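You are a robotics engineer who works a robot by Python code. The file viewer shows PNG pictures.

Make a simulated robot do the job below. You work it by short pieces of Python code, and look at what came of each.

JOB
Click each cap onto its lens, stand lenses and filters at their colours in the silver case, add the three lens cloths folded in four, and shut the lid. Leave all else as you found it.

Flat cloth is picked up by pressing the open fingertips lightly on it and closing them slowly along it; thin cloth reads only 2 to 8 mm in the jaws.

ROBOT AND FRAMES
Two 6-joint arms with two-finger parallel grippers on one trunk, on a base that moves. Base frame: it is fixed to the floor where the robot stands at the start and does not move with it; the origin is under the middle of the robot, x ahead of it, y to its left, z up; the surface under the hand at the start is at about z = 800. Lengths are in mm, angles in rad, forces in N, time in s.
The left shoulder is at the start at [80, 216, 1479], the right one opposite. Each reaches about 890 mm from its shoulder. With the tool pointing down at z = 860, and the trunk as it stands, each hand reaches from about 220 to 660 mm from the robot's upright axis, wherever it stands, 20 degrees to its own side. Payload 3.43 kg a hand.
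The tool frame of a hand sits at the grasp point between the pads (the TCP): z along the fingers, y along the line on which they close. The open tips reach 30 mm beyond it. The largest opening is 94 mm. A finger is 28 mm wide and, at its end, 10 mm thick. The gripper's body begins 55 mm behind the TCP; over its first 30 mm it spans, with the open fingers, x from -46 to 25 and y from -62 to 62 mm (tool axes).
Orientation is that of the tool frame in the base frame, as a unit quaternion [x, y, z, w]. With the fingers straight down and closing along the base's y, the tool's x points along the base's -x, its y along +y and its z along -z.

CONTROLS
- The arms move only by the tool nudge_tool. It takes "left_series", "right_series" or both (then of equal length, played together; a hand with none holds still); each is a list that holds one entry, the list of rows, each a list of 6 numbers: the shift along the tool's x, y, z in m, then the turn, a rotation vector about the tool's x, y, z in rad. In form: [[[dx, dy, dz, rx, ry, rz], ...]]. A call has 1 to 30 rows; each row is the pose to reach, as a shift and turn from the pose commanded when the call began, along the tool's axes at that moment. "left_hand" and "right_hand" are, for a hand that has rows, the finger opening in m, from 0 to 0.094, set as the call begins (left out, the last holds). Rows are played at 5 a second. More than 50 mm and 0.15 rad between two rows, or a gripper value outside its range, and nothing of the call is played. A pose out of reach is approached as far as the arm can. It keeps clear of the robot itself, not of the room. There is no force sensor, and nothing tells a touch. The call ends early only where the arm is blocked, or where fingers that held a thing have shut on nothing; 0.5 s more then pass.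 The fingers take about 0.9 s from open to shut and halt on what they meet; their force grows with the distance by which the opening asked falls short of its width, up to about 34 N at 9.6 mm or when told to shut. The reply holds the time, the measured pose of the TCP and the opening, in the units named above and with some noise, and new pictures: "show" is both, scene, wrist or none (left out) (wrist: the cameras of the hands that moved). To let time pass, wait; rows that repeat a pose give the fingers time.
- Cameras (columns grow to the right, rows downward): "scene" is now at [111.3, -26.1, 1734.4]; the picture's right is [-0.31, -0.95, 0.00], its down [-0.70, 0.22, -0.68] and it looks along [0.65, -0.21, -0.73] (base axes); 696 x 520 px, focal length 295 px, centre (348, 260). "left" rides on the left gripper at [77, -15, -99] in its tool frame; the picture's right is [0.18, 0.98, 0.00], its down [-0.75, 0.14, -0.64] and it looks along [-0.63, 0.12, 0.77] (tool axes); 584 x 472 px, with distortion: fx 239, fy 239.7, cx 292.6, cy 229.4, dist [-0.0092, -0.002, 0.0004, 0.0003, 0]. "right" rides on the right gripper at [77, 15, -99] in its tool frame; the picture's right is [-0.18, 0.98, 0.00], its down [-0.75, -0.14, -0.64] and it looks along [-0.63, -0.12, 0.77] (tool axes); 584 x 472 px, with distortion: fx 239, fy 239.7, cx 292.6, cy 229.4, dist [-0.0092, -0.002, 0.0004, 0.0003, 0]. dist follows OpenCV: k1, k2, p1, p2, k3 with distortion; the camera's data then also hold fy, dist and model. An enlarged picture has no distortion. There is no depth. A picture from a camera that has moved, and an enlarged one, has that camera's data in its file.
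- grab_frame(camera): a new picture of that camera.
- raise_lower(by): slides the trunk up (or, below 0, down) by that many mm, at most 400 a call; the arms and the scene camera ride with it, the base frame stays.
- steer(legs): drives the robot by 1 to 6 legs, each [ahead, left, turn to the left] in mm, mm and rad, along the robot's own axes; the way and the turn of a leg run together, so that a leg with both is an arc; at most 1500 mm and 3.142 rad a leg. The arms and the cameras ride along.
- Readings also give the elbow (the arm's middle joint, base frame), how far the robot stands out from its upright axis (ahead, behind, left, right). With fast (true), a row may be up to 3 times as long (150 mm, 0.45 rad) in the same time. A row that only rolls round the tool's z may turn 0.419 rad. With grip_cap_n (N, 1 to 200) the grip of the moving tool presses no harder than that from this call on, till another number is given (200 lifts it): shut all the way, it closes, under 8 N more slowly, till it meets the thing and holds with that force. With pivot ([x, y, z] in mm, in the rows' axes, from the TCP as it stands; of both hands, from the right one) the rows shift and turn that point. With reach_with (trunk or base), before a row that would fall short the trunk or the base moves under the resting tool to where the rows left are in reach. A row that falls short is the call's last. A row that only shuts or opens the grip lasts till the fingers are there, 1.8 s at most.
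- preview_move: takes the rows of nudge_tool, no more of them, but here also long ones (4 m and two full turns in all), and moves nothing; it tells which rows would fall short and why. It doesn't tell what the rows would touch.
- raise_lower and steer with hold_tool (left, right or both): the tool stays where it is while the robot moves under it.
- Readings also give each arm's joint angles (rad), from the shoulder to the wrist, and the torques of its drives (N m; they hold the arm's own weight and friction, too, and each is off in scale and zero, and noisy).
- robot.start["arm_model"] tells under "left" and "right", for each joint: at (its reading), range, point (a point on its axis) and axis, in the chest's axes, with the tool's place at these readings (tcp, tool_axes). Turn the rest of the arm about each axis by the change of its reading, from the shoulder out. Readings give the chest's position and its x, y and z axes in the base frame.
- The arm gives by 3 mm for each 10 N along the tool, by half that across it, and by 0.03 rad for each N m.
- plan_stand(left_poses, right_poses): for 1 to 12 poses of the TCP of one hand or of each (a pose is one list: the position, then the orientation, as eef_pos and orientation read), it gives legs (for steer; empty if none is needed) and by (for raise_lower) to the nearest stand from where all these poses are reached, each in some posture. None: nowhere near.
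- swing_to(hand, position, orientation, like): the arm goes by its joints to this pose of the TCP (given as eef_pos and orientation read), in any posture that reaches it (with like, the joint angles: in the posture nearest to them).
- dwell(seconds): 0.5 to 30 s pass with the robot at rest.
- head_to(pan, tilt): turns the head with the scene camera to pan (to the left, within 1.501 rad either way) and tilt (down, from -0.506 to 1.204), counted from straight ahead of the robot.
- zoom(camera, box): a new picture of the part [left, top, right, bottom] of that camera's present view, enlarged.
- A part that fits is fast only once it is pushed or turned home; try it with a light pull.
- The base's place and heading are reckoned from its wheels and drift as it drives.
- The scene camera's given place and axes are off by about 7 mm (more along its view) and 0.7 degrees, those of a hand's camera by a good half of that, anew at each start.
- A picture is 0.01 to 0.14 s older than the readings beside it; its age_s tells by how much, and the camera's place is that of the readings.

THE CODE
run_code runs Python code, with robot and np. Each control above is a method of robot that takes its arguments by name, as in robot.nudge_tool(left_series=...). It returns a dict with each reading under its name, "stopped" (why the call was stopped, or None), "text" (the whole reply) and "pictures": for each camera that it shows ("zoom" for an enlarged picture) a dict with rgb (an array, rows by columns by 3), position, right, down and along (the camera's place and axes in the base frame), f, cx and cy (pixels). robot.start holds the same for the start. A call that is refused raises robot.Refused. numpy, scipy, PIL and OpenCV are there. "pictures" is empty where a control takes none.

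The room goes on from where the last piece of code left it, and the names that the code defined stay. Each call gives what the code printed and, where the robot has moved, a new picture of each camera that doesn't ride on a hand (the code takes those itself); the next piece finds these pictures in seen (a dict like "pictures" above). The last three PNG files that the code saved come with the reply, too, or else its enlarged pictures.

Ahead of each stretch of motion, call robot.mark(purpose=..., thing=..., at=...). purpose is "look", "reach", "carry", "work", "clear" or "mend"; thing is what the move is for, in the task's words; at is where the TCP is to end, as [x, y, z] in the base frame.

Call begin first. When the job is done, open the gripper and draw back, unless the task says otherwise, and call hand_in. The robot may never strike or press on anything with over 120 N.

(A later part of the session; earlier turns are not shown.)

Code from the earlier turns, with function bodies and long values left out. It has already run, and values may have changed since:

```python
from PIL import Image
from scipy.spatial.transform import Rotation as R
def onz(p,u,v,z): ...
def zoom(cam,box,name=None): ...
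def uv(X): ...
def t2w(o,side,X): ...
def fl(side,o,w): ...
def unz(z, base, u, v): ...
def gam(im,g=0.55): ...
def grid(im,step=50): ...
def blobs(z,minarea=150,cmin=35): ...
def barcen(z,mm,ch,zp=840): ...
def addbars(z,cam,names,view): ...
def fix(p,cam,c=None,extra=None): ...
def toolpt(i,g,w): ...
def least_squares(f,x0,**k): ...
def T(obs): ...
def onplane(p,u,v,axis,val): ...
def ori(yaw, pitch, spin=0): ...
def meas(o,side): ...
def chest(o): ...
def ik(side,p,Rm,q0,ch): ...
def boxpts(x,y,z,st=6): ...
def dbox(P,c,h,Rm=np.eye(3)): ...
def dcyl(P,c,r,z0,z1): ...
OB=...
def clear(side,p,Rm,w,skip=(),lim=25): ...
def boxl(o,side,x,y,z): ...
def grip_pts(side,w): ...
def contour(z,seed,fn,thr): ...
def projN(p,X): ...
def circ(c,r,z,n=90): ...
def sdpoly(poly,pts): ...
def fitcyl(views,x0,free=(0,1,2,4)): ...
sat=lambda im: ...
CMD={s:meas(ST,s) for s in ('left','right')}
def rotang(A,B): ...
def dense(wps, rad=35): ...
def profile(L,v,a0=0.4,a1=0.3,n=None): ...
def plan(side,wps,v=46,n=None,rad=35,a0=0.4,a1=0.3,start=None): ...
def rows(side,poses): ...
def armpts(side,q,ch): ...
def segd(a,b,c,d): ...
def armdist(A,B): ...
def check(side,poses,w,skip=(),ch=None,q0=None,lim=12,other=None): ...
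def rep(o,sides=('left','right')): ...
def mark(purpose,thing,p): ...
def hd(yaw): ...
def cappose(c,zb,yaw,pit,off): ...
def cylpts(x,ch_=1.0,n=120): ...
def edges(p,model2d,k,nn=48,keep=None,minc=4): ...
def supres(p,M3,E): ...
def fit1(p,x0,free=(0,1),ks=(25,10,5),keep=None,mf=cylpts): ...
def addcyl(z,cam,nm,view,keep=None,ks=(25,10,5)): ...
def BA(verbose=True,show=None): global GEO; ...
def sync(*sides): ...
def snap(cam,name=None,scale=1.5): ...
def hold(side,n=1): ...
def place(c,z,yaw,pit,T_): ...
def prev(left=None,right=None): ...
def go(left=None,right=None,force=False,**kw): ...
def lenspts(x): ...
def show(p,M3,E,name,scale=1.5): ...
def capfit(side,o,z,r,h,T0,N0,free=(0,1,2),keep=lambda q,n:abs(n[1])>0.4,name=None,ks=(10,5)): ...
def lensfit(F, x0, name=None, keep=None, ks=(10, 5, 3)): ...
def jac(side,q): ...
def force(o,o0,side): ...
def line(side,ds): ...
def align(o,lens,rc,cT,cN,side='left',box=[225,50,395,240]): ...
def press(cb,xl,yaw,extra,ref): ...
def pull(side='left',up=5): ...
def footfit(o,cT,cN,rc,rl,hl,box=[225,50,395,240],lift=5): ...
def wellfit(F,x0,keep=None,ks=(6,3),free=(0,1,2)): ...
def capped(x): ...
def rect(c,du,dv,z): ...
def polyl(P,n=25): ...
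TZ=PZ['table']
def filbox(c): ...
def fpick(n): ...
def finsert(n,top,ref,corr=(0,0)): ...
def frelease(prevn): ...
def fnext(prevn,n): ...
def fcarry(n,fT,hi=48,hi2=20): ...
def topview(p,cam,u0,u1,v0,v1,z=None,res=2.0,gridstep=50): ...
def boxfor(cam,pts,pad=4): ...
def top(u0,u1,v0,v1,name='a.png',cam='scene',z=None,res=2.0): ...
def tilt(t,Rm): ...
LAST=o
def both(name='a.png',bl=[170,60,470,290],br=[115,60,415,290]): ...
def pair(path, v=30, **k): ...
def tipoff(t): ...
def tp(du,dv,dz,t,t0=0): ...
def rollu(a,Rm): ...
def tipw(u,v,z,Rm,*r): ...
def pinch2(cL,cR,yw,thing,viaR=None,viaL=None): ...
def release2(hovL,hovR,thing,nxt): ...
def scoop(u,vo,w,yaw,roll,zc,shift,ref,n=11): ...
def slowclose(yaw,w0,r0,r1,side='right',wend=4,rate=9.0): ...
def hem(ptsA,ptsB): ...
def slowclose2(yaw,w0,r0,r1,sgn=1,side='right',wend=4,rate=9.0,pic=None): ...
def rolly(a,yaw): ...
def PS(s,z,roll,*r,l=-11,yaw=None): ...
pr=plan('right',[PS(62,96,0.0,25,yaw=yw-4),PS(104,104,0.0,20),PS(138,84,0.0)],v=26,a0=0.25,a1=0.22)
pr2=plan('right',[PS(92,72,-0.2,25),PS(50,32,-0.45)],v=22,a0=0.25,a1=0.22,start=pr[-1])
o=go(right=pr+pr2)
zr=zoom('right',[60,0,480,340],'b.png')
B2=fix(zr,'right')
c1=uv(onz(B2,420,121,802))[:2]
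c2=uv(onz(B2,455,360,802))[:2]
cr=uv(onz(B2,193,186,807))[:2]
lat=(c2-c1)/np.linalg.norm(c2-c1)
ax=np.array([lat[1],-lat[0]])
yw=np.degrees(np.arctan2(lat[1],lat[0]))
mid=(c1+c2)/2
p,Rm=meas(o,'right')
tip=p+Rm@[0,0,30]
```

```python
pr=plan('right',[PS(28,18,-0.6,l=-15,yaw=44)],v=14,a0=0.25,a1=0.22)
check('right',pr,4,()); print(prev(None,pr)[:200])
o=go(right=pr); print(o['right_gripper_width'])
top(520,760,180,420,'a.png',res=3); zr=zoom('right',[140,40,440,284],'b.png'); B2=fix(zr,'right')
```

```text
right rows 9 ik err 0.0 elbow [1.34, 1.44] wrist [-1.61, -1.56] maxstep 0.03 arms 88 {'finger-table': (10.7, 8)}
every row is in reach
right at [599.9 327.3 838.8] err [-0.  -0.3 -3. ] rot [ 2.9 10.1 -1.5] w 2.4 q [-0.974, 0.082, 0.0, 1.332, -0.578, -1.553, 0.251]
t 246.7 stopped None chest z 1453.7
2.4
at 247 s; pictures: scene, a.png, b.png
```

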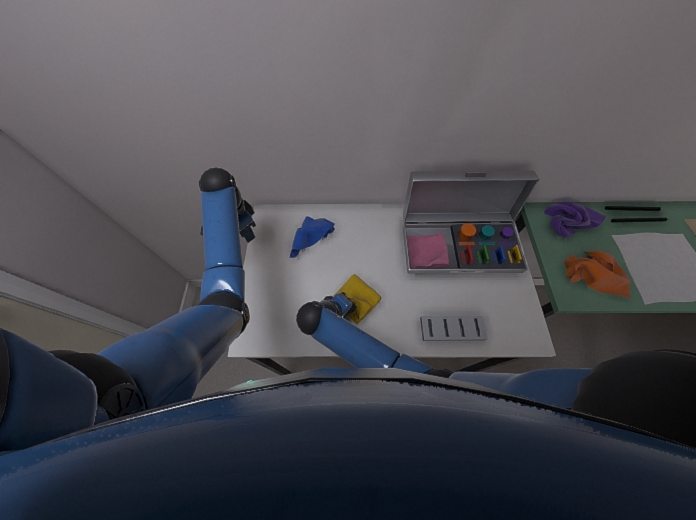

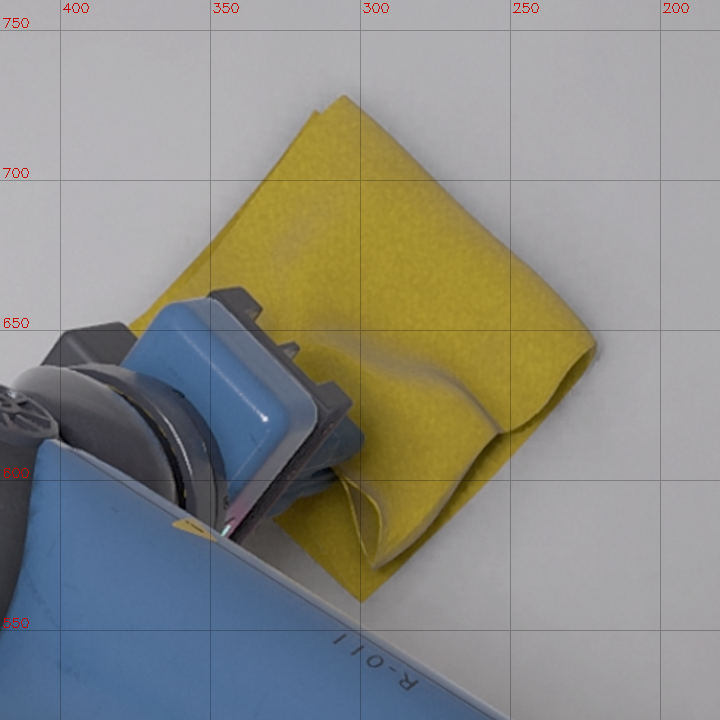

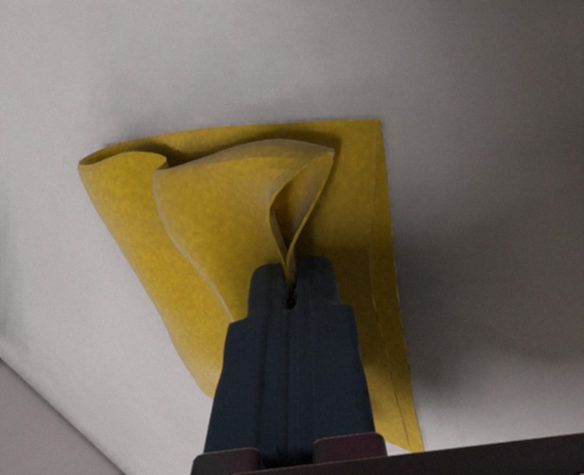

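```python
mark('clear','yellow lens cloth',PS(10,45,-0.3)[0])
o=go(right=hold('right'),rw=16,grip_cap_n=200,quiet=True)
pa=plan('right',[PS(12,25,-0.46,8,l=-15,yaw=44),PS(8,50,-0.32,12,l=-13,yaw=44),PS(50,62,-0.15,l=-8,yaw=45)],v=20,a0=0.25,a1=0.0)
check('right',pa,16,()); 
pall=plan('right',[PS(12,25,-0.46,8,l=-15,yaw=44),PS(8,50,-0.32,12,l=-13,yaw=44),PS(60,62,-0.12,25,l=-8,yaw=45),PS(106,40,0.04,l=-3,yaw=45)],v=24,a0=0.45)
check('right',pall,16,()); print(prev(None,pall)[:200])
o=go(right=pall); Oref=o
top(520,760,180,420,'a.png',res=3); zr=zoom('right',[140,0,584,360],'b.png'); B2=fix(zr,'right')
```

```text
code20:23: RuntimeWarning: invalid value encountered in divide
  return np.cumsum(w)/w.sum()*L
Traceback (most recent call last):
  File "code115", line 3, in <module>
    pa=plan('right',[PS(12,25,-0.46,8,l=-15,yaw=44),PS(8,50,-0.32,12,l=-13,yaw=44),PS(50,62,-0.15,l=-8,yaw=45)],v=20,a0=0.25,a1=0.0)
  File "code20", line 26, in plan
    return [at(s) for s in profile(L,v,a0,a1,n)]
            ~~^^^
  File "code20", line 12, in at
    s=min(max(s,0),S[-1]); p=lin(s); Rm=sl(s).as_matrix()
                                        ~~^^^
ValueError: Interpolation times must be within the range [0.0, 148.79417440528], both inclusive.
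at 248 s; pictures: scene
```

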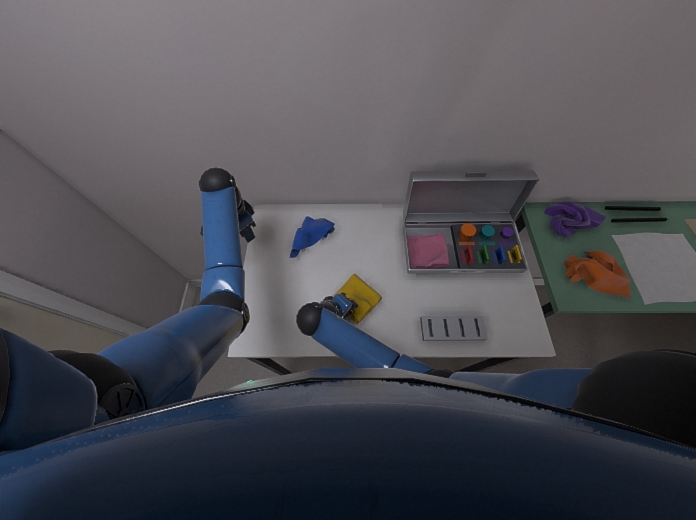

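```python
pall=plan('right',[PS(12,25,-0.46,8,l=-15,yaw=44),PS(8,50,-0.32,12,l=-13,yaw=44),PS(60,62,-0.12,25,l=-8,yaw=45),PS(106,40,0.04,l=-3,yaw=45)],v=24,a0=0.45)
check('right',pall,16,()); print(prev(None,pall)[:200])
o=go(right=pall); Oref=o
top(520,760,180,420,'a.png',res=3); zr=zoom('right',[140,0,584,360],'b.png'); B2=fix(zr,'right')
```

```text
right rows 11 ik err 0.0 elbow [1.37, 1.62] wrist [-1.65, -1.56] maxstep 0.1 arms 84 {'finger-table': (9.3, 0)}
every row is in reach
right at [677.  267.8 865.8] err [ 0.3 -0.9 -3.2] rot [4.8 5.8 3.3] w 16.4 q [-0.408, 0.147, 0.0, 1.447, 0.044, -1.613, -0.387]
t 250.2 stopped None chest z 1453.7
at 250 s; pictures: scene, a.png, b.png
```

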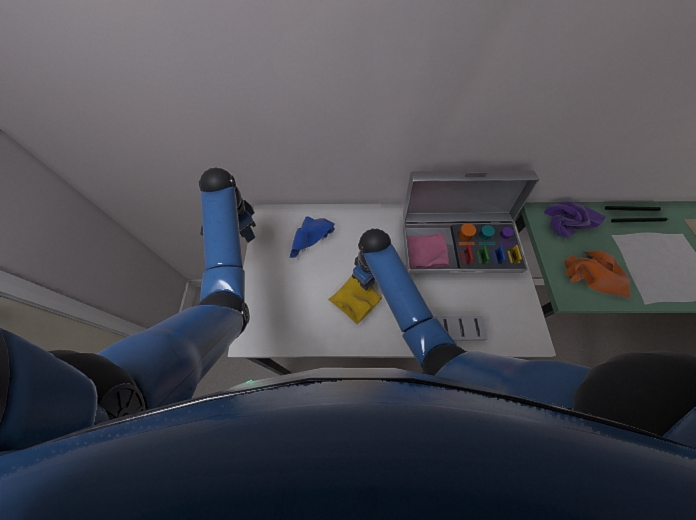

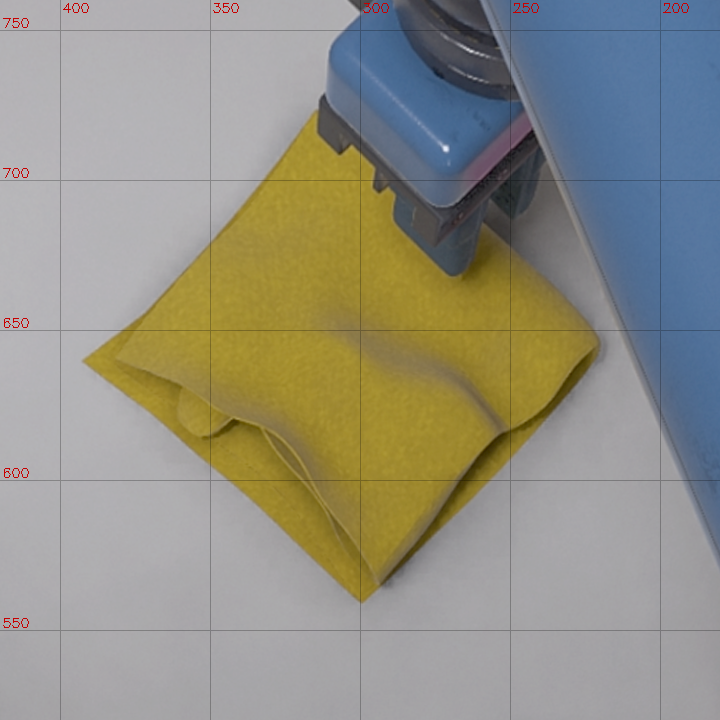

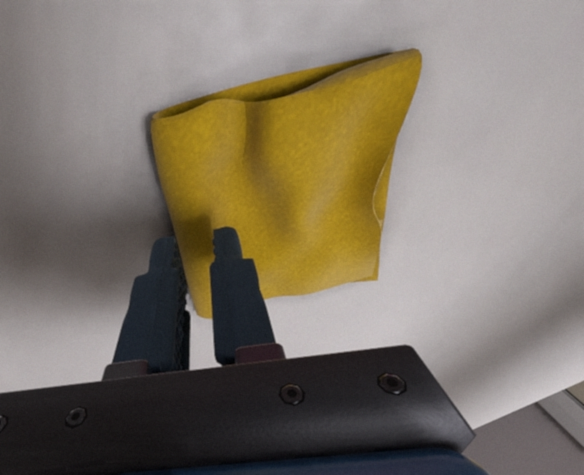

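```python
top(560,670,300,410,'a.png',res=7); zl=zoom('left',[0,0,584,472]); zl=zoom('left',boxfor('left',[(u,v,TZ) for u in (550,700) for v in (260,410)]),'b.png'); zoom('right',[380,90,480,230],'c.png')
```

```text
at 250 s; pictures: a.png, b.png, c.png
```

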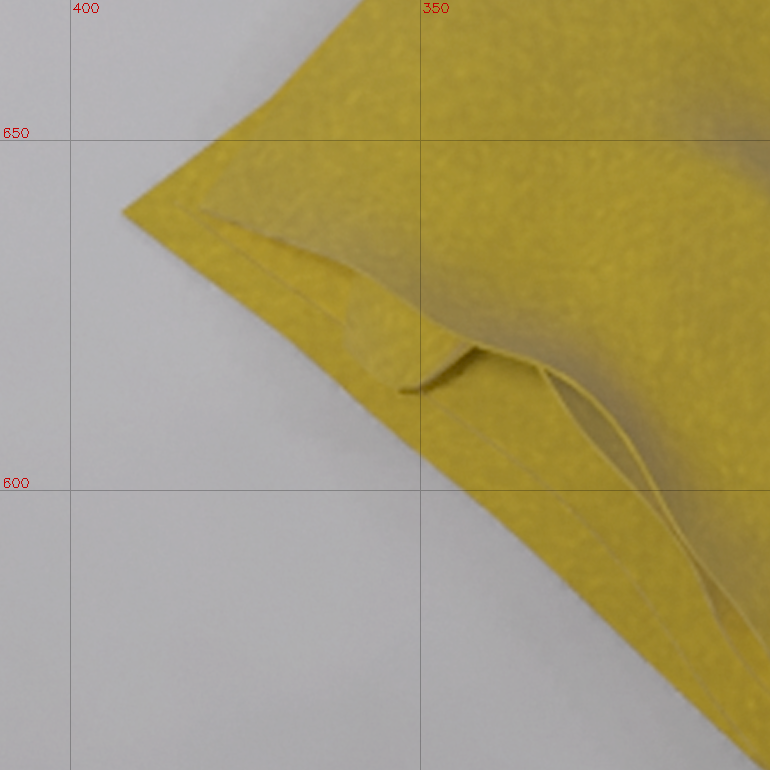

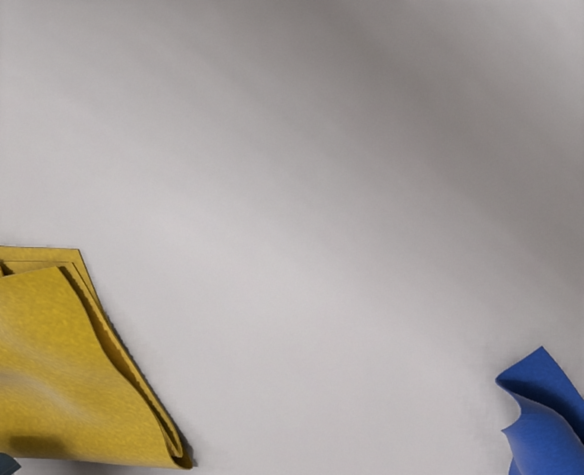

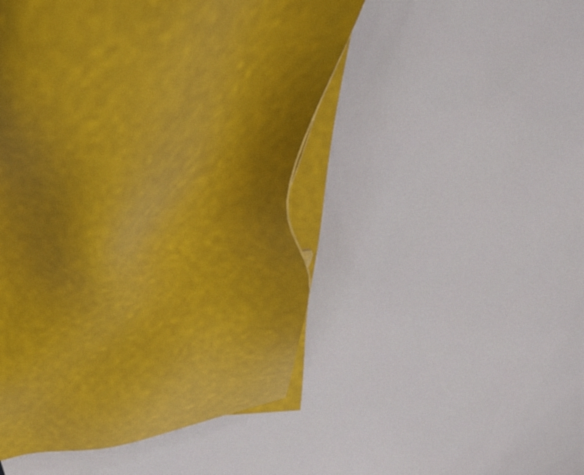

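```python
a=uv(onz(B2,151,119,804))[:2]; b=uv(onz(B2,199,316,804))[:2]; print(a,b,(a-mid)@ax,(b-mid)@ax,(a-mid)@lat,(b-mid)@lat)
def slowclose3(yaw,w0,r0,r1,sgn=1,side='right',wend=5,rate=14.0):
    p0,R0_=CMD[side]; tip0=p0+R0_@[0,0,30]; dv=sgn*R.from_euler('z',yaw,degrees=True).apply([0,1,0])
    n=int(np.clip((w0-wend)/rate*5,3,14)); ps=[]
    for s in np.linspace(0,(w0-wend)/2,n+1)[1:]:
        Rm=rolly(r0+(r1-r0)*(s/((w0-wend)/2))**2,yaw); ps.append((tip0+dv*s-Rm@[0,0,30],Rm))
    o=go(**{side:ps,side[0]+'w':0},grip_cap_n=7,quiet=True); print('w',o[side+'_gripper_width'],'z',meas(o,side)[0][2].round(1),o['clock'])
    return o
sc=((a-mid)@ax+(b-mid)@ax)/2; print(sc)
g=PS(sc+4-18,0.5,0.06,l=-3,yaw=44.5); h=PS(sc+4-18,22,0.06,8,l=-3,yaw=44.5)
mark('reach','yellow lens cloth',g[0])
o=go(right=plan('right',[h,g],v=11,a0=0.5,a1=0.22),rw=36,grip_cap_n=200); print(force(o,Oref,'right')[0],o['right_gripper_width'])
zoom('right',[160,10,560,310],'a.png')
```

```text
[643.1 221.4] [728.8 307.3] 116.19984150717526 117.45113700076723 -60.285431022443035 61.0265089270076
116.82548925397126
right at [674.4 270.4 831.8] err [-0.5 -0.   2.3] rot [-3.3 -6.8  3.7] w 36.0 q [-0.412, 0.162, 0.0, 1.314, 0.051, -1.497, -0.38]
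t 251.5 stopped None chest z 1454.0
[  3.8   4.1 -16.5] 36.0
at 252 s; pictures: scene, a.png
```

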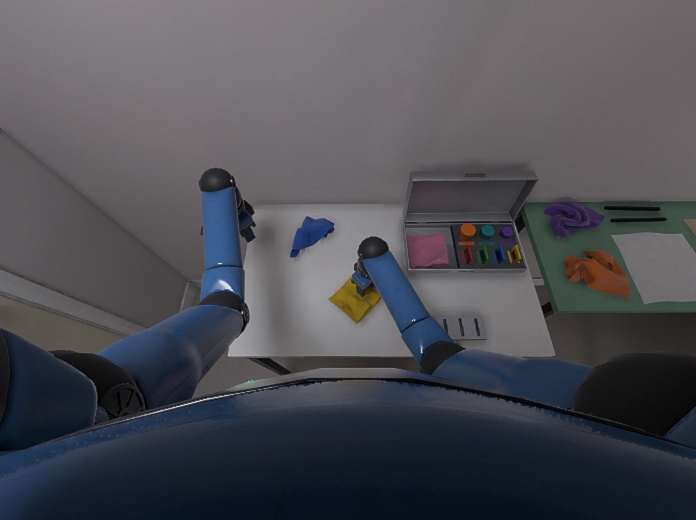

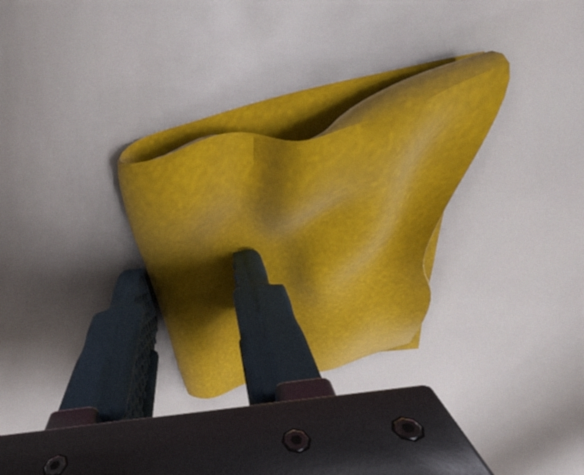

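```python
CMD['right']=(CMD['right'][0],CMD['right'][1])
o=slowclose3(44.5,36,0.06,0.09)
o=go(right=hold('right'),rw=0,grip_cap_n=20,quiet=True); print(o['right_gripper_width'])
zoom('right',[160,10,560,310],'a.png'); top(520,760,180,420,'b.png',res=3)
```

```text
w 28.8 z 831.9 254.0
10.4
at 256 s; pictures: scene, a.png, b.png
```

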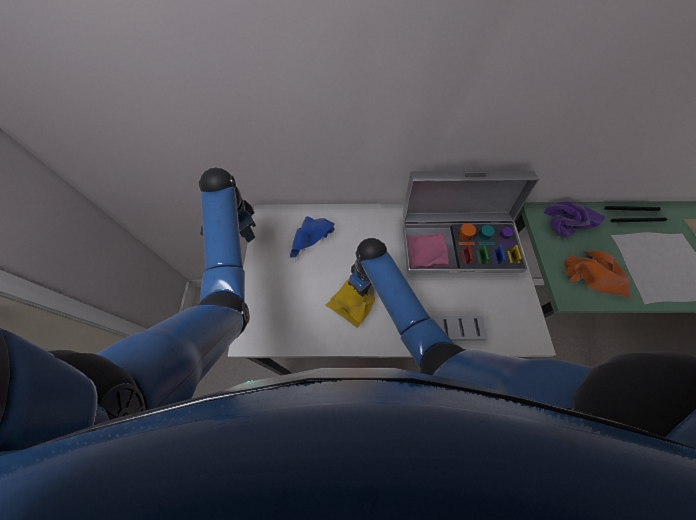

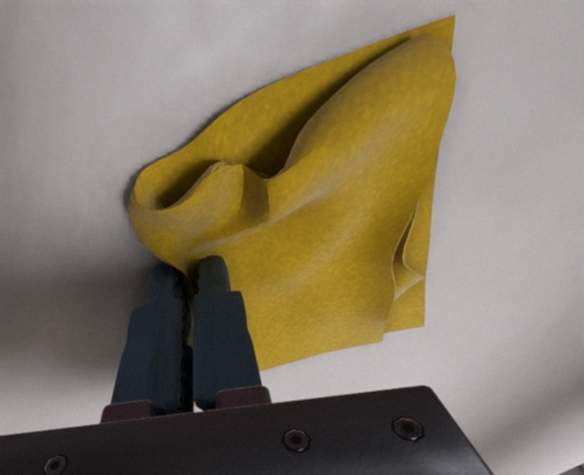

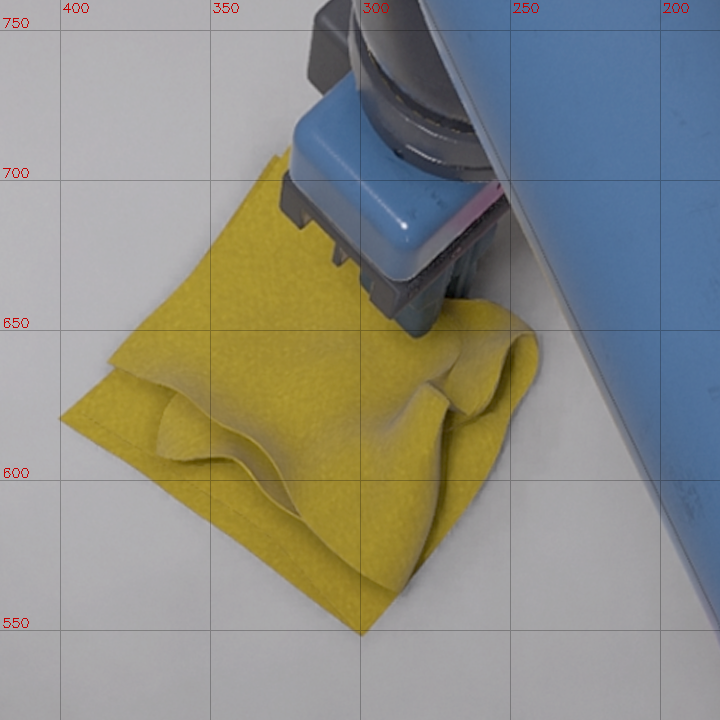

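```python
zoom('right',[230,130,370,270],'a.png'); 
zz=zoom('right',[250,150,340,260]); Image.fromarray(gam(zz['rgb'],0.5)).save('b.png')
zz=zoom('left',boxfor('left',[(u,v,z) for u in (620,730) for v in (230,340) for z in (800,850)])); Image.fromarray(gam(zz['rgb'],0.7)).save('c.png')
print(force(o,Oref,'right')[0],meas(o,'right')[0]); r=robot.grab_frame(camera='right'); print(r.get('right_gripper_width'))
```

```text
[ -0.4   3.6 -16.3] [665.7 281.4 832. ]
None
at 256 s; pictures: a.png, b.png, c.png
```

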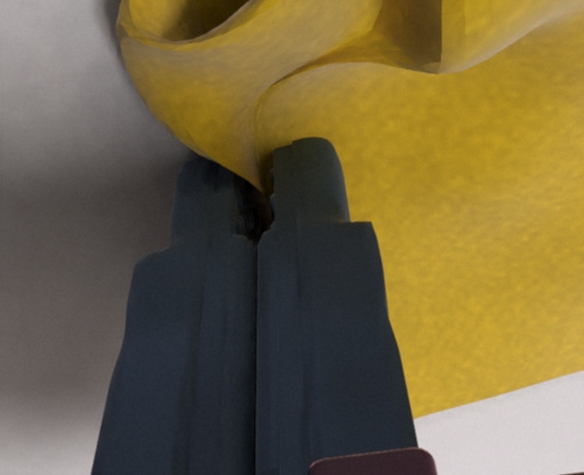

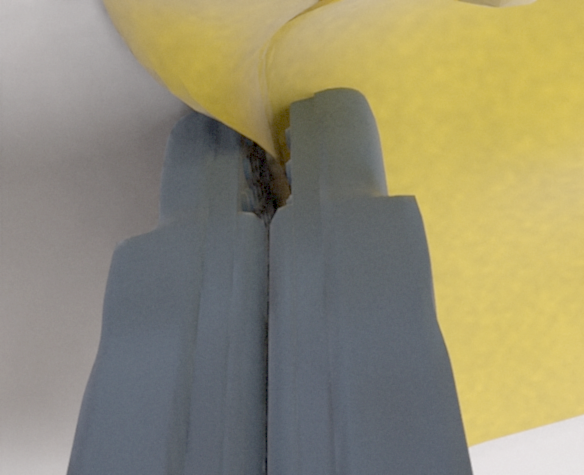

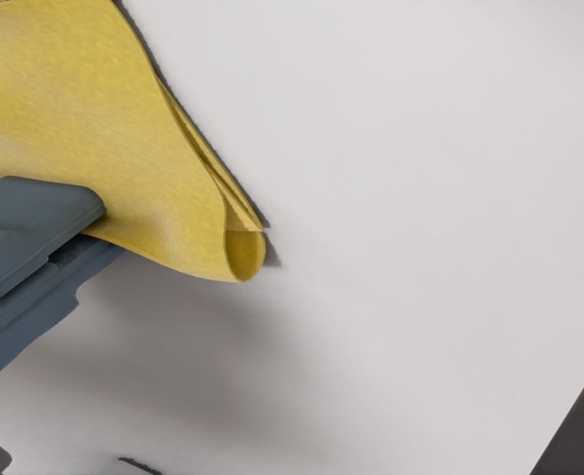

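```python
sync('right'); p0,R0=CMD['right']; t0=p0+R0@[0,0,30]; print(t0)
mark('carry','yellow lens cloth',np.array([817,7,858.]))
pr=plan('right',[tipw(t0[0]-3,t0[1]+3,822,rolly(0.05,44),10),tipw(t0[0]-12,t0[1]+12,862,rolly(0.0,40))],v=22,a1=0.22)
o=go(right=pr); print(o['right_gripper_width'])
zoom('right',[120,10,520,310],'a.png')
zz=zoom('left',boxfor('left',[(u,v,z) for u in (600,730) for v in (230,380) for z in (800,870)])); Image.fromarray(gam(zz['rgb'],0.8)).save('c.png')
```

```text
[663.7 283.3 802.1]
right at [650.7 294.3 886.5] err [-1.1 -1.  -5.5] rot [0.6 7.2 2.3] w 2.0 q [-0.517, 0.101, 0.0, 1.569, 0.003, -1.676, -0.19]
t 257.3 stopped None chest z 1453.7
2.0
at 258 s; pictures: scene, a.png, c.png
```

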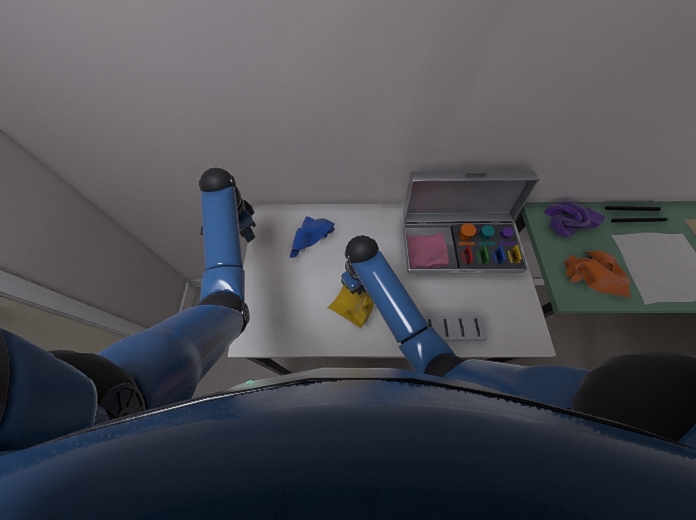

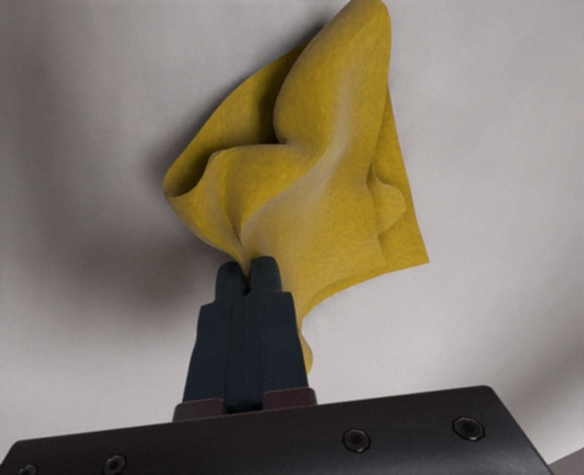

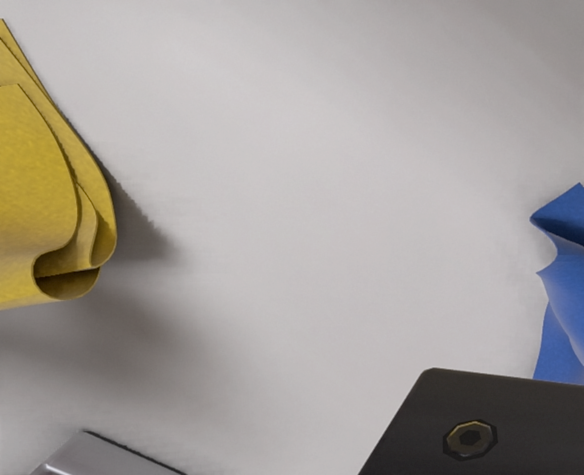

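```python
pr=plan('right',[tipw(646,298,905,rolly(0,32),20),tipw(668,286,935,rolly(0,20))],v=20,a1=0.25)
check('right',pr,4); o=go(right=pr); print(o['right_gripper_width'])
zoom('right',[120,10,520,310],'a.png')
zz=zoom('left',boxfor('left',[(u,v,z) for u in (590,750) for v in (230,340) for z in (800,940)])); Image.fromarray(gam(zz['rgb'],0.8)).save('c.png')
zoom('scene',boxfor('scene',[(u,v,z) for u in (570,760) for v in (200,380) for z in (800,940)]),'b.png')
```

```text
right rows 9 ik err 0.0 elbow [1.6, 1.75] wrist [-1.9, -1.71] maxstep 0.06 arms 194 {}
right at [667.5 284.9 959.1] err [-0.5 -1.1 -5.9] rot [ 0.6  4.4 -5.1] w 2.0 q [-0.476, 0.148, 0.0, 1.74, 0.003, -1.89, 0.126]
t 259.9 stopped None chest z 1453.7
2.0
at 261 s; pictures: scene, a.png, c.png, b.png
```

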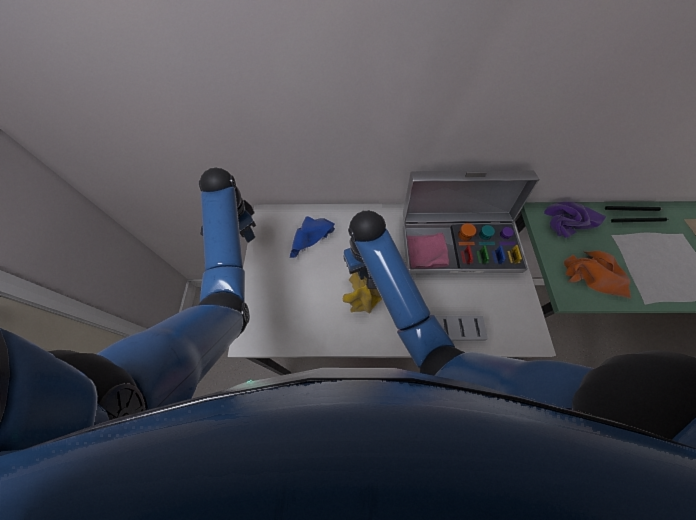

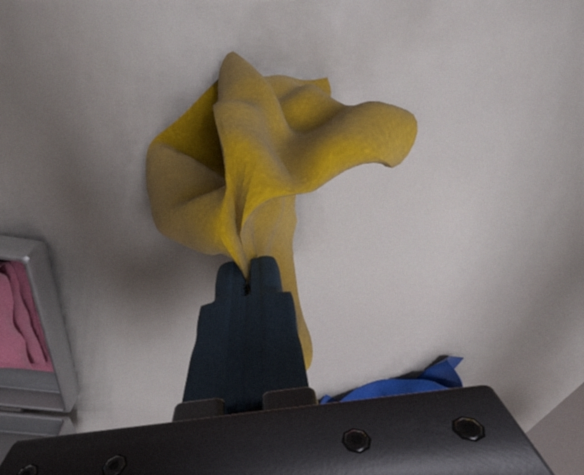

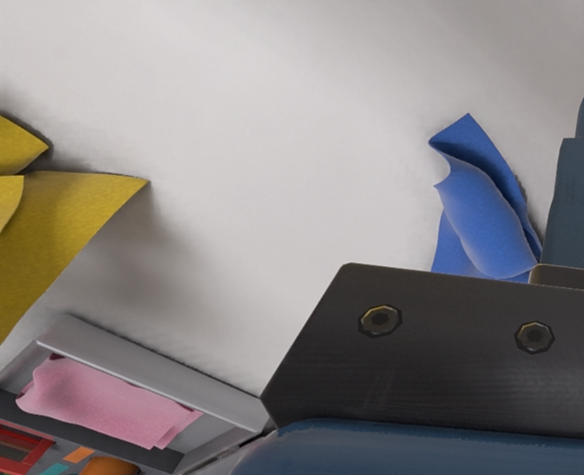

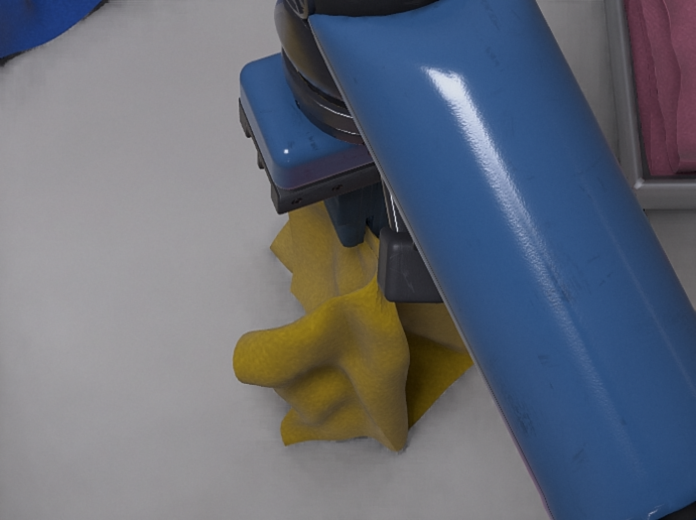

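```python
zr=zoom('right',[200,30,430,260]); Image.fromarray(gam(zr['rgb'],0.8)).resize((1168,950),Image.LANCZOS).save('a.png')
zs=zoom('scene',[330,255,400,325]); Image.fromarray(gam(zs['rgb'],0.8)).resize((1044,780),Image.LANCZOS).save('b.png')
zl=zoom('left',[0,60,200,300]); Image.fromarray(gam(zl['rgb'],0.8)).save('c.png')
```

```text
at 261 s; pictures: a.png, b.png, c.png
```

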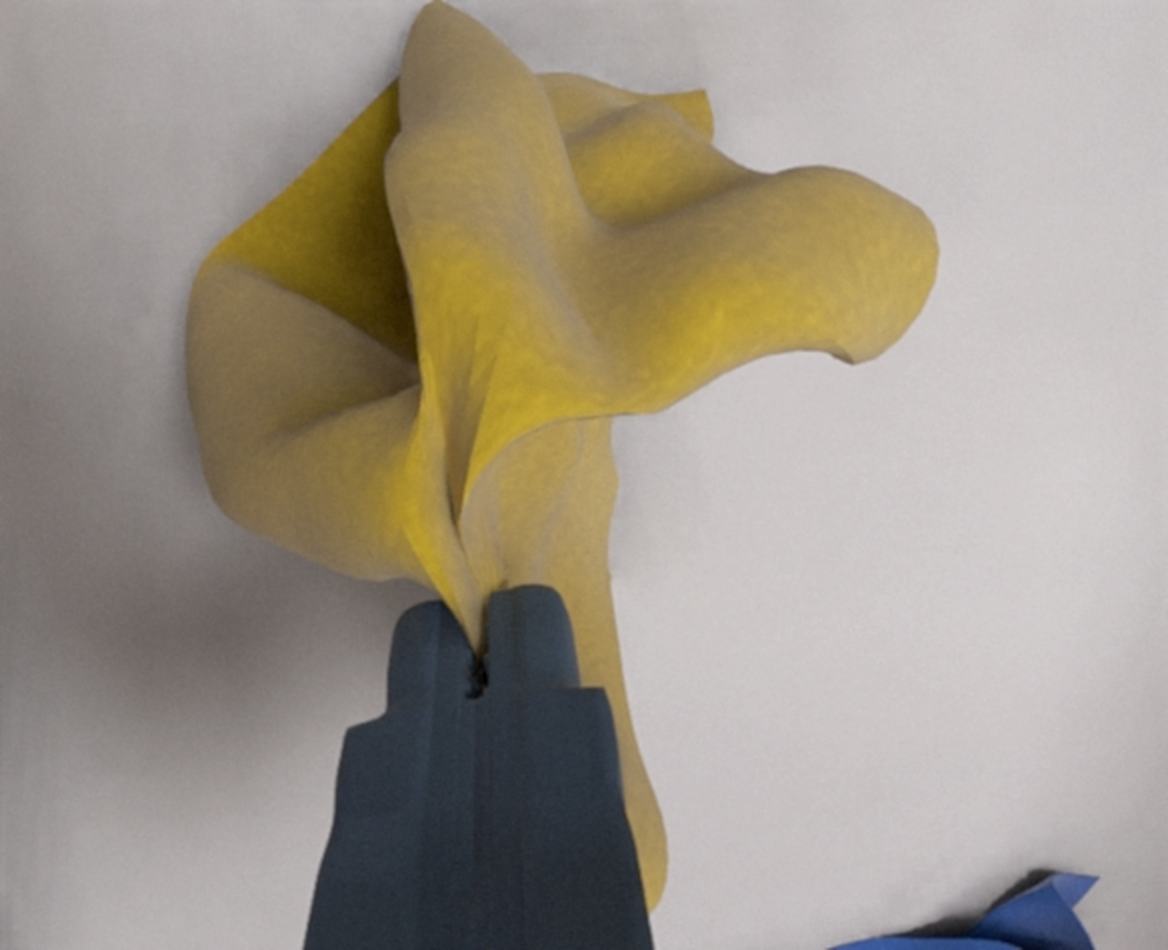

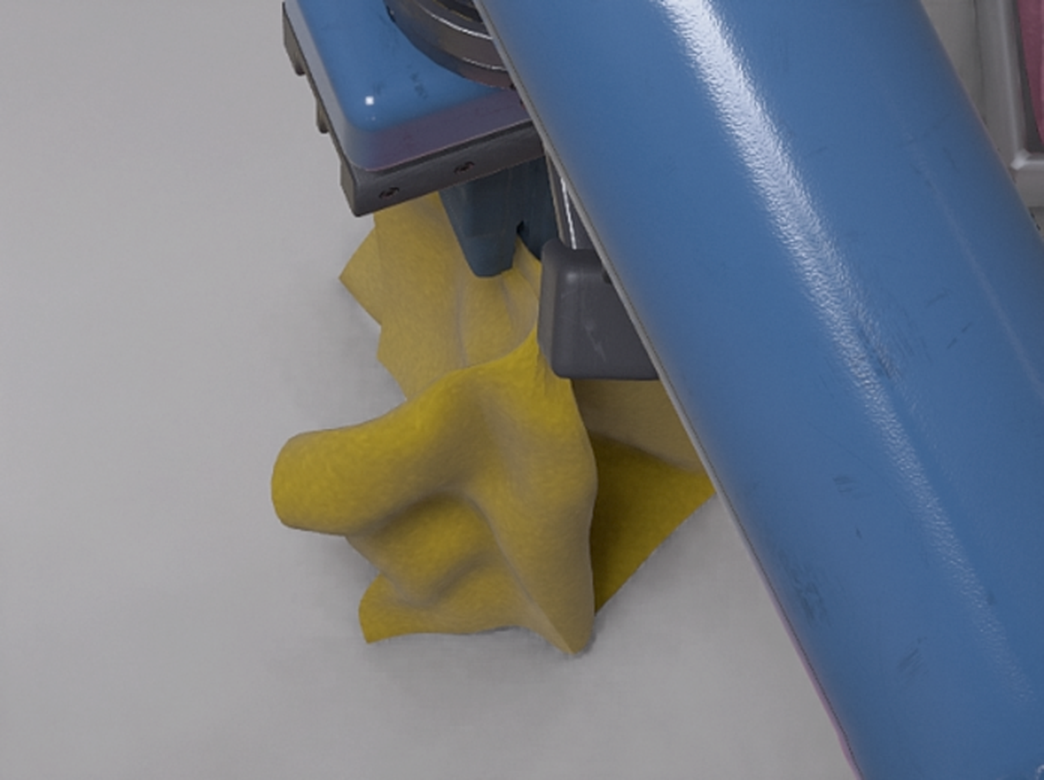

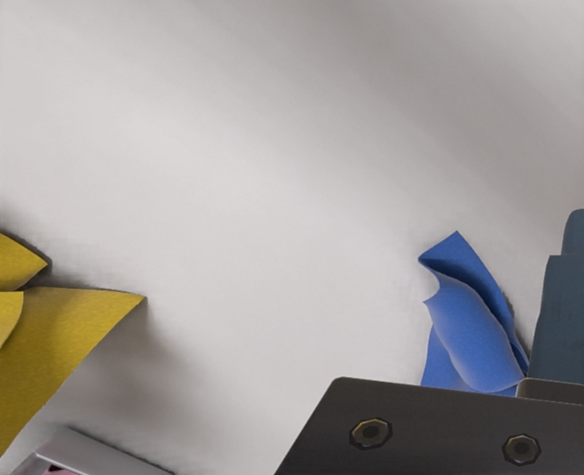

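```python
mark('mend','yellow lens cloth',np.array([705,243,840.]))
pr=plan('right',[tipw(655,292,900,rolly(0,33),20),tipw(668,280,858,rolly(0.08,41),20),tipw(696,252,824,rolly(0.25,44),15),tipw(722,226,811,rolly(0.3,44))],v=20,a1=0.25)
check('right',pr,4,('table',)); o=go(right=pr); print(o['right_gripper_width'])
zr=zoom('right',[220,10,584,310],'a.png'); top(540,780,160,400,'b.png',res=3)
zz=zoom('left',[0,100,160,300]); Image.fromarray(gam(zz['rgb'],0.8)).save('c.png')
```

```text
right rows 14 ik err 0.0 elbow [1.04, 1.75] wrist [-1.89, -1.57] maxstep 0.1 arms 201 {}
right at [726.9 219.  834.4] err [-1.2 -0.7 -5.3] rot [ 0.9  0.2 -1. ] w 2.0 q [-0.164, 0.356, 0.0, 1.023, 0.246, -1.555, -0.635]
t 264.5 stopped None chest z 1453.8
2.0
at 265 s; pictures: scene, a.png, b.png, c.png
```

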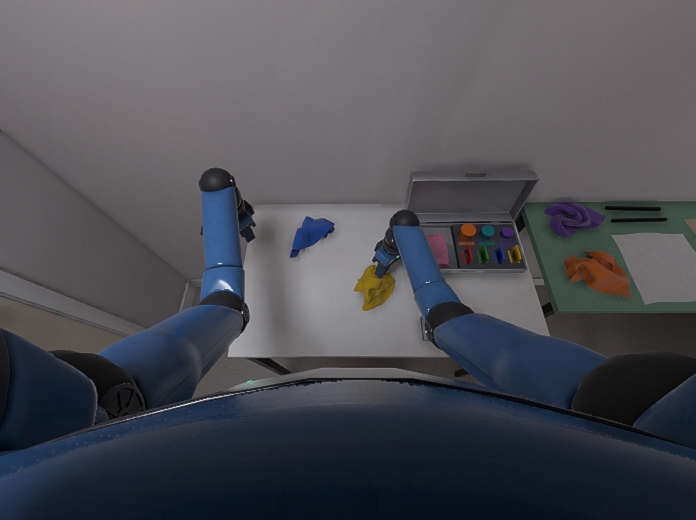

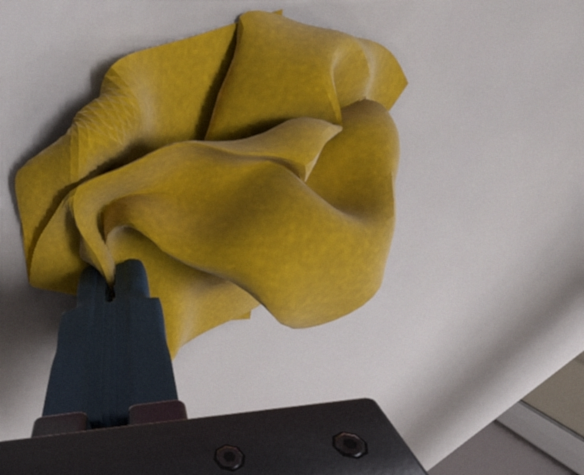

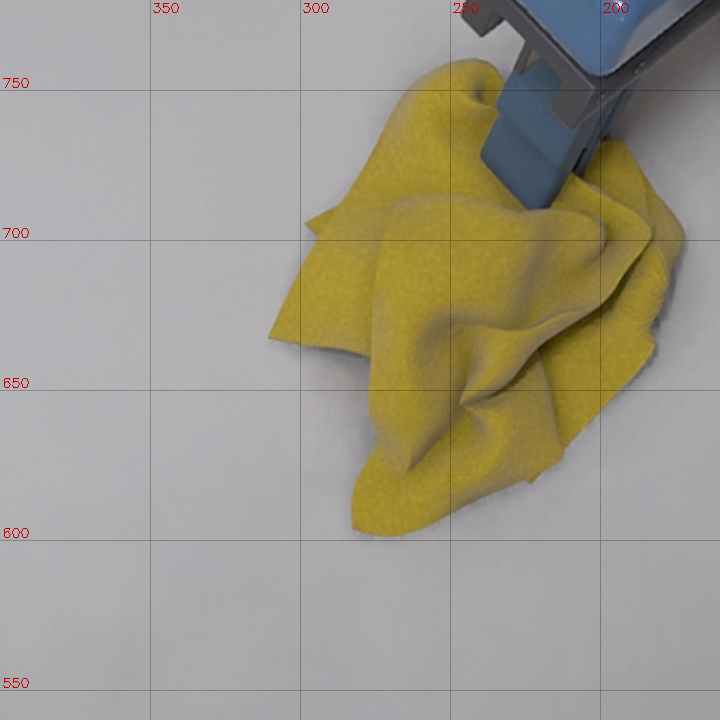

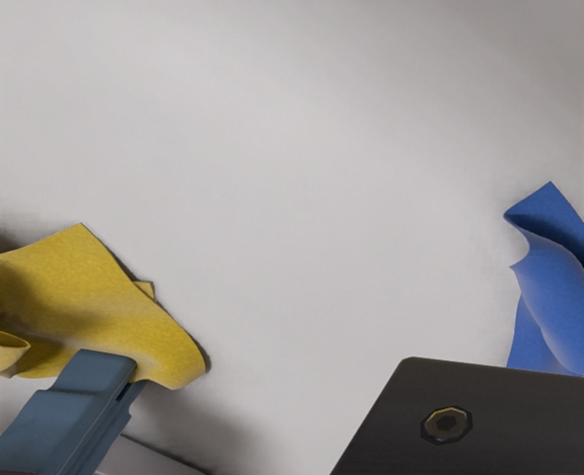

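```python
sync('left','right')
am=robot.start['arm_model']
for s in ('left','right'): print(s,[j['range'] for j in am[s]['joints']] if 'joints' in am[s] else am[s].keys())
print(OB)
```

```text
left dict_keys(['at', 'range', 'point', 'axis', 'slides', 'tcp', 'tool_axes'])
right dict_keys(['at', 'range', 'point', 'axis', 'slides', 'tcp', 'tool_axes'])
{'table': <function <lambda> at 0x7f5f959b8720>, 'wall': <function <lambda> at 0x7f5f959b82c0>, 'case': <function <lambda> at 0x7f5f95de4680>, 'lid': <function <lambda> at 0x7f5f95de4720>, 'tab': <function <lambda> at 0x7f5f95de47c0>, 'olens': <function <lambda> at 0x7f5f95a4da80>, 'tlens': <function <lambda> at 0x7f5f95a4d4e0>, 'plens': <function <lambda> at 0x7f5f959cec00>, 'rack': <function <lambda> at 0x7f5f95a371a0>, 'blue': <function <lambda> at 0x7f5f95de4ae0>, 'green': <function <lambda> at 0x7f5f95de4b80>, 'fil': <function <lambda> at 0x7f5f95a34540>}
at 265 s; pictures: none, as the robot has not moved
```

```python
for s in ('left','right'): print(s,np.round(am[s]['range'],2).tolist(), np.round(LAST[s+'_joint angles'],2))
def zx(z,x):
    z=np.array(z,float); z/=np.linalg.norm(z); x=np.array(x,float); x-=z*(x@z); x/=np.linalg.norm(x); return np.c_[x,np.cross(z,x),z]
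def tst(side,name,w,q0=None):
    q,e=ik(side,w[0],w[1],q0 if q0 is not None else LAST[side+'_joint angles'],chest(LAST)); P=armpts(side,q,chest(LAST))
    print(side,name,'err %.1f'%e,np.round(q,2).tolist(),'elbow',np.round(P[1]).tolist()); return q
print(armpts('left',LAST['left_joint angles'],chest(LAST))[0])
for sg,side in ((1,'left'),(-1,'right')):
    V=lambda d:300+sg*d
    for cam in (1,-1):
        print('cam up' if cam>0 else 'cam down')
        q=None
        for nm,w in [('hang hi',tipw(640,V(60),1175,zx([0,-sg,-1],[0,-sg*cam,cam]))),
                  ('hang hi horiz',tipw(640,V(60),1175,zx([0,-sg,0],[0,0,cam]))),
                  ('hang hi fwd',tipw(640,V(60),1175,zx([0.6,-sg,-0.5],[0,0,cam]))),
                  ('graspB',tipw(640,V(-30),935,zx([0,-sg,0],[0,0,cam]))),
                  ('spread',tipw(580,V(110),1060,zx([0,-sg,-1],[0,-sg*cam,cam]))),
                  ('spread fwd',tipw(580,V(110),1060,zx([0.5,-sg,-0.85],[0,-sg*cam,cam]))),
                  ('mid',tipw(700,V(110),915,zx([0,-sg,-1],[0,-sg*cam,cam]))),
                  ('lay',tipw(585,V(105),815,zx([0.45,-sg*0.45,-0.77],[-cam,-sg*cam,0])))]:
            q=tst(side,nm,w,q)
q=None
for nm,w in [('bay hi',tipw(815,110,1075,rollu(0.8,ori(0,0)))),('bay hi 1.1',tipw(815,110,1075,rollu(1.1,ori(0,0)))),('bay 2',tipw(815,50,1000,rollu(0.6,ori(0,0)))),('bay 3',tipw(815,-10,910,rollu(0.1,ori(0,0)))),('bay 4',tipw(815,85,825,rollu(-0.6,ori(0,0))))]:
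    q=tst('right',nm,w,q)
```

```text
left [[-1.87, 1.87], [-1.15, 2.16], [0.0, 0.0], [0.03, 2.57], [-2.86, 2.86], [-2.01, 2.01], [-3.0, 3.0]] [ 0.2  0.4  0.   1.3 -0.  -1.7 -1. ]
right [[-1.87, 1.87], [-1.15, 2.16], [0.0, 0.0], [0.03, 2.57], [-2.86, 2.86], [-2.01, 2.01], [-3.0, 3.0]] [-0.2  0.4  0.   1.   0.2 -1.6 -0.6]
[ 311.2  533.7 1454. ]
cam up
left hang hi err 28.8 [-0.01, 0.12, 0.0, 2.32, 1.0, -2.01, 2.28] elbow [390.0, 533.0, 1098.0]
left hang hi horiz err 0.0 [0.19, -0.03, 0.0, 1.98, 1.64, -1.74, 1.96] elbow [337.0, 538.0, 1091.0]
left hang hi fwd err 0.0 [0.06, -0.24, 0.0, 2.5, 0.95, -1.49, 2.39] elbow [261.0, 531.0, 1093.0]
left graspB err 0.0 [-0.08, 0.04, 0.0, 1.13, 1.6, -1.49, 1.17] elbow [363.0, 529.0, 1093.0]
left spread err 8.6 [0.16, -0.17, 0.0, 2.28, 0.9, -2.01, 1.88] elbow [285.0, 530.0, 1091.0]
left spread fwd err 0.0 [0.24, -0.42, 0.0, 2.41, 0.89, -1.65, 1.71] elbow [199.0, 507.0, 1108.0]
left mid err 0.0 [0.12, 0.1, 0.0, 1.54, 0.79, -1.7, 1.54] elbow [383.0, 541.0, 1097.0]
left lay err 0.0 [-0.13, -0.46, 0.0, 1.77, 0.56, -0.81, 0.63] elbow [184.0, 551.0, 1113.0]
cam down
left hang hi err 28.7 [-0.01, 0.12, 0.0, 2.32, 1.0, -2.01, -0.86] elbow [391.0, 533.0, 1098.0]
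left hang hi horiz err 0.0 [0.19, -0.03, 0.0, 1.98, 1.64, -1.74, -1.18] elbow [337.0, 538.0, 1091.0]
left hang hi fwd err 0.0 [0.06, -0.24, 0.0, 2.5, 0.95, -1.49, -0.75] elbow [261.0, 531.0, 1093.0]
left graspB err 0.0 [-0.08, 0.04, 0.0, 1.13, 1.6, -1.49, -1.97] elbow [363.0, 529.0, 1093.0]
left spread err 8.6 [0.16, -0.17, 0.0, 2.28, 0.9, -2.01, -1.26] elbow [285.0, 530.0, 1091.0]
left spread fwd err 0.0 [0.24, -0.42, 0.0, 2.41, 0.89, -1.65, -1.43] elbow [199.0, 507.0, 1108.0]
left mid err 0.0 [0.12, 0.1, 0.0, 1.54, 0.79, -1.7, -1.6] elbow [383.0, 541.0, 1097.0]
left lay err 0.0 [-0.13, -0.46, 0.0, 1.77, 0.56, -0.81, -2.51] elbow [184.0, 551.0, 1113.0]
cam up
right hang hi err 39.6 [0.09, 0.09, 0.0, 2.32, 1.05, -2.01, 2.21] elbow [379.0, 95.0, 1097.0]
right hang hi horiz err 0.0 [0.28, -0.0, 0.0, 1.95, 1.68, -1.84, 1.96] elbow [344.0, 92.0, 1092.0]
right hang hi fwd err 0.0 [0.21, -0.22, 0.0, 2.48, 1.06, -1.6, 2.33] elbow [268.0, 111.0, 1092.0]
right graspB err 0.0 [0.02, 0.05, 0.0, 1.12, 1.56, -1.59, 1.17] elbow [363.0, 101.0, 1094.0]
right spread err 24.0 [0.26, -0.19, 0.0, 2.27, 0.91, -2.01, 1.78] elbow [278.0, 111.0, 1091.0]
right spread fwd err 0.0 [0.39, -0.38, 0.0, 2.38, 0.95, -1.78, 1.63] elbow [216.0, 141.0, 1104.0]
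right mid err 0.0 [0.19, 0.12, 0.0, 1.51, 0.78, -1.75, 1.47] elbow [387.0, 87.0, 1099.0]
right lay err 0.0 [0.07, -0.46, 0.0, 1.77, 0.65, -0.93, 0.41] elbow [182.0, 112.0, 1112.0]
cam down
right hang hi err 39.7 [0.09, 0.09, 0.0, 2.32, 1.05, -2.01, -0.93] elbow [379.0, 95.0, 1097.0]
right hang hi horiz err 0.0 [0.28, -0.0, 0.0, 1.95, 1.68, -1.84, -1.18] elbow [344.0, 92.0, 1092.0]
right hang hi fwd err 0.0 [0.21, -0.22, 0.0, 2.48, 1.06, -1.6, -0.81] elbow [268.0, 111.0, 1092.0]
right graspB err 0.0 [0.02, 0.05, 0.0, 1.12, 1.56, -1.59, -1.97] elbow [363.0, 101.0, 1094.0]
right spread err 24.0 [0.26, -0.19, 0.0, 2.27, 0.91, -2.01, -1.36] elbow [278.0, 111.0, 1091.0]
right spread fwd err 0.0 [0.39, -0.38, 0.0, 2.38, 0.95, -1.78, -1.51] elbow [216.0, 141.0, 1104.0]
right mid err 0.0 [0.19, 0.12, 0.0, 1.51, 0.78, -1.75, -1.67] elbow [387.0, 87.0, 1099.0]
right lay err 0.0 [0.07, -0.46, 0.0, 1.77, 0.65, -0.93, -2.73] elbow [182.0, 112.0, 1112.0]
right bay hi err 5.3 [0.3, 0.54, 0.0, 1.38, 0.87, -2.01, 0.05] elbow [516.0, 36.0, 1162.0]
right bay hi 1.1 err 0.0 [0.37, 0.57, 0.0, 1.16, 1.12, -1.98, -0.03] elbow [518.0, 19.0, 1168.0]
right bay 2 err 0.0 [0.34, 0.55, 0.0, 1.23, 0.6, -1.94, -0.17] elbow [516.0, 27.0, 1165.0]
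right bay 3 err 0.0 [0.26, 0.5, 0.0, 1.16, 0.1, -1.68, -0.25] elbow [506.0, 49.0, 1153.0]
right bay 4 err 0.0 [-0.23, 0.65, 0.0, 0.49, -0.6, -1.33, 0.43] elbow [550.0, 157.0, 1187.0]
at 265 s; pictures: none, as the robot has not moved
```

```python
zs=zoom('scene',boxfor('scene',[(u,v,TZ) for u in (630,740) for v in (250,340)]),'a.png')
zl=zoom('left',[0,150,100,250],'b.png'); zr=zoom('right',[300,120,460,260],'c.png')
```

```text
at 265 s; pictures: a.png, b.png, c.png
```

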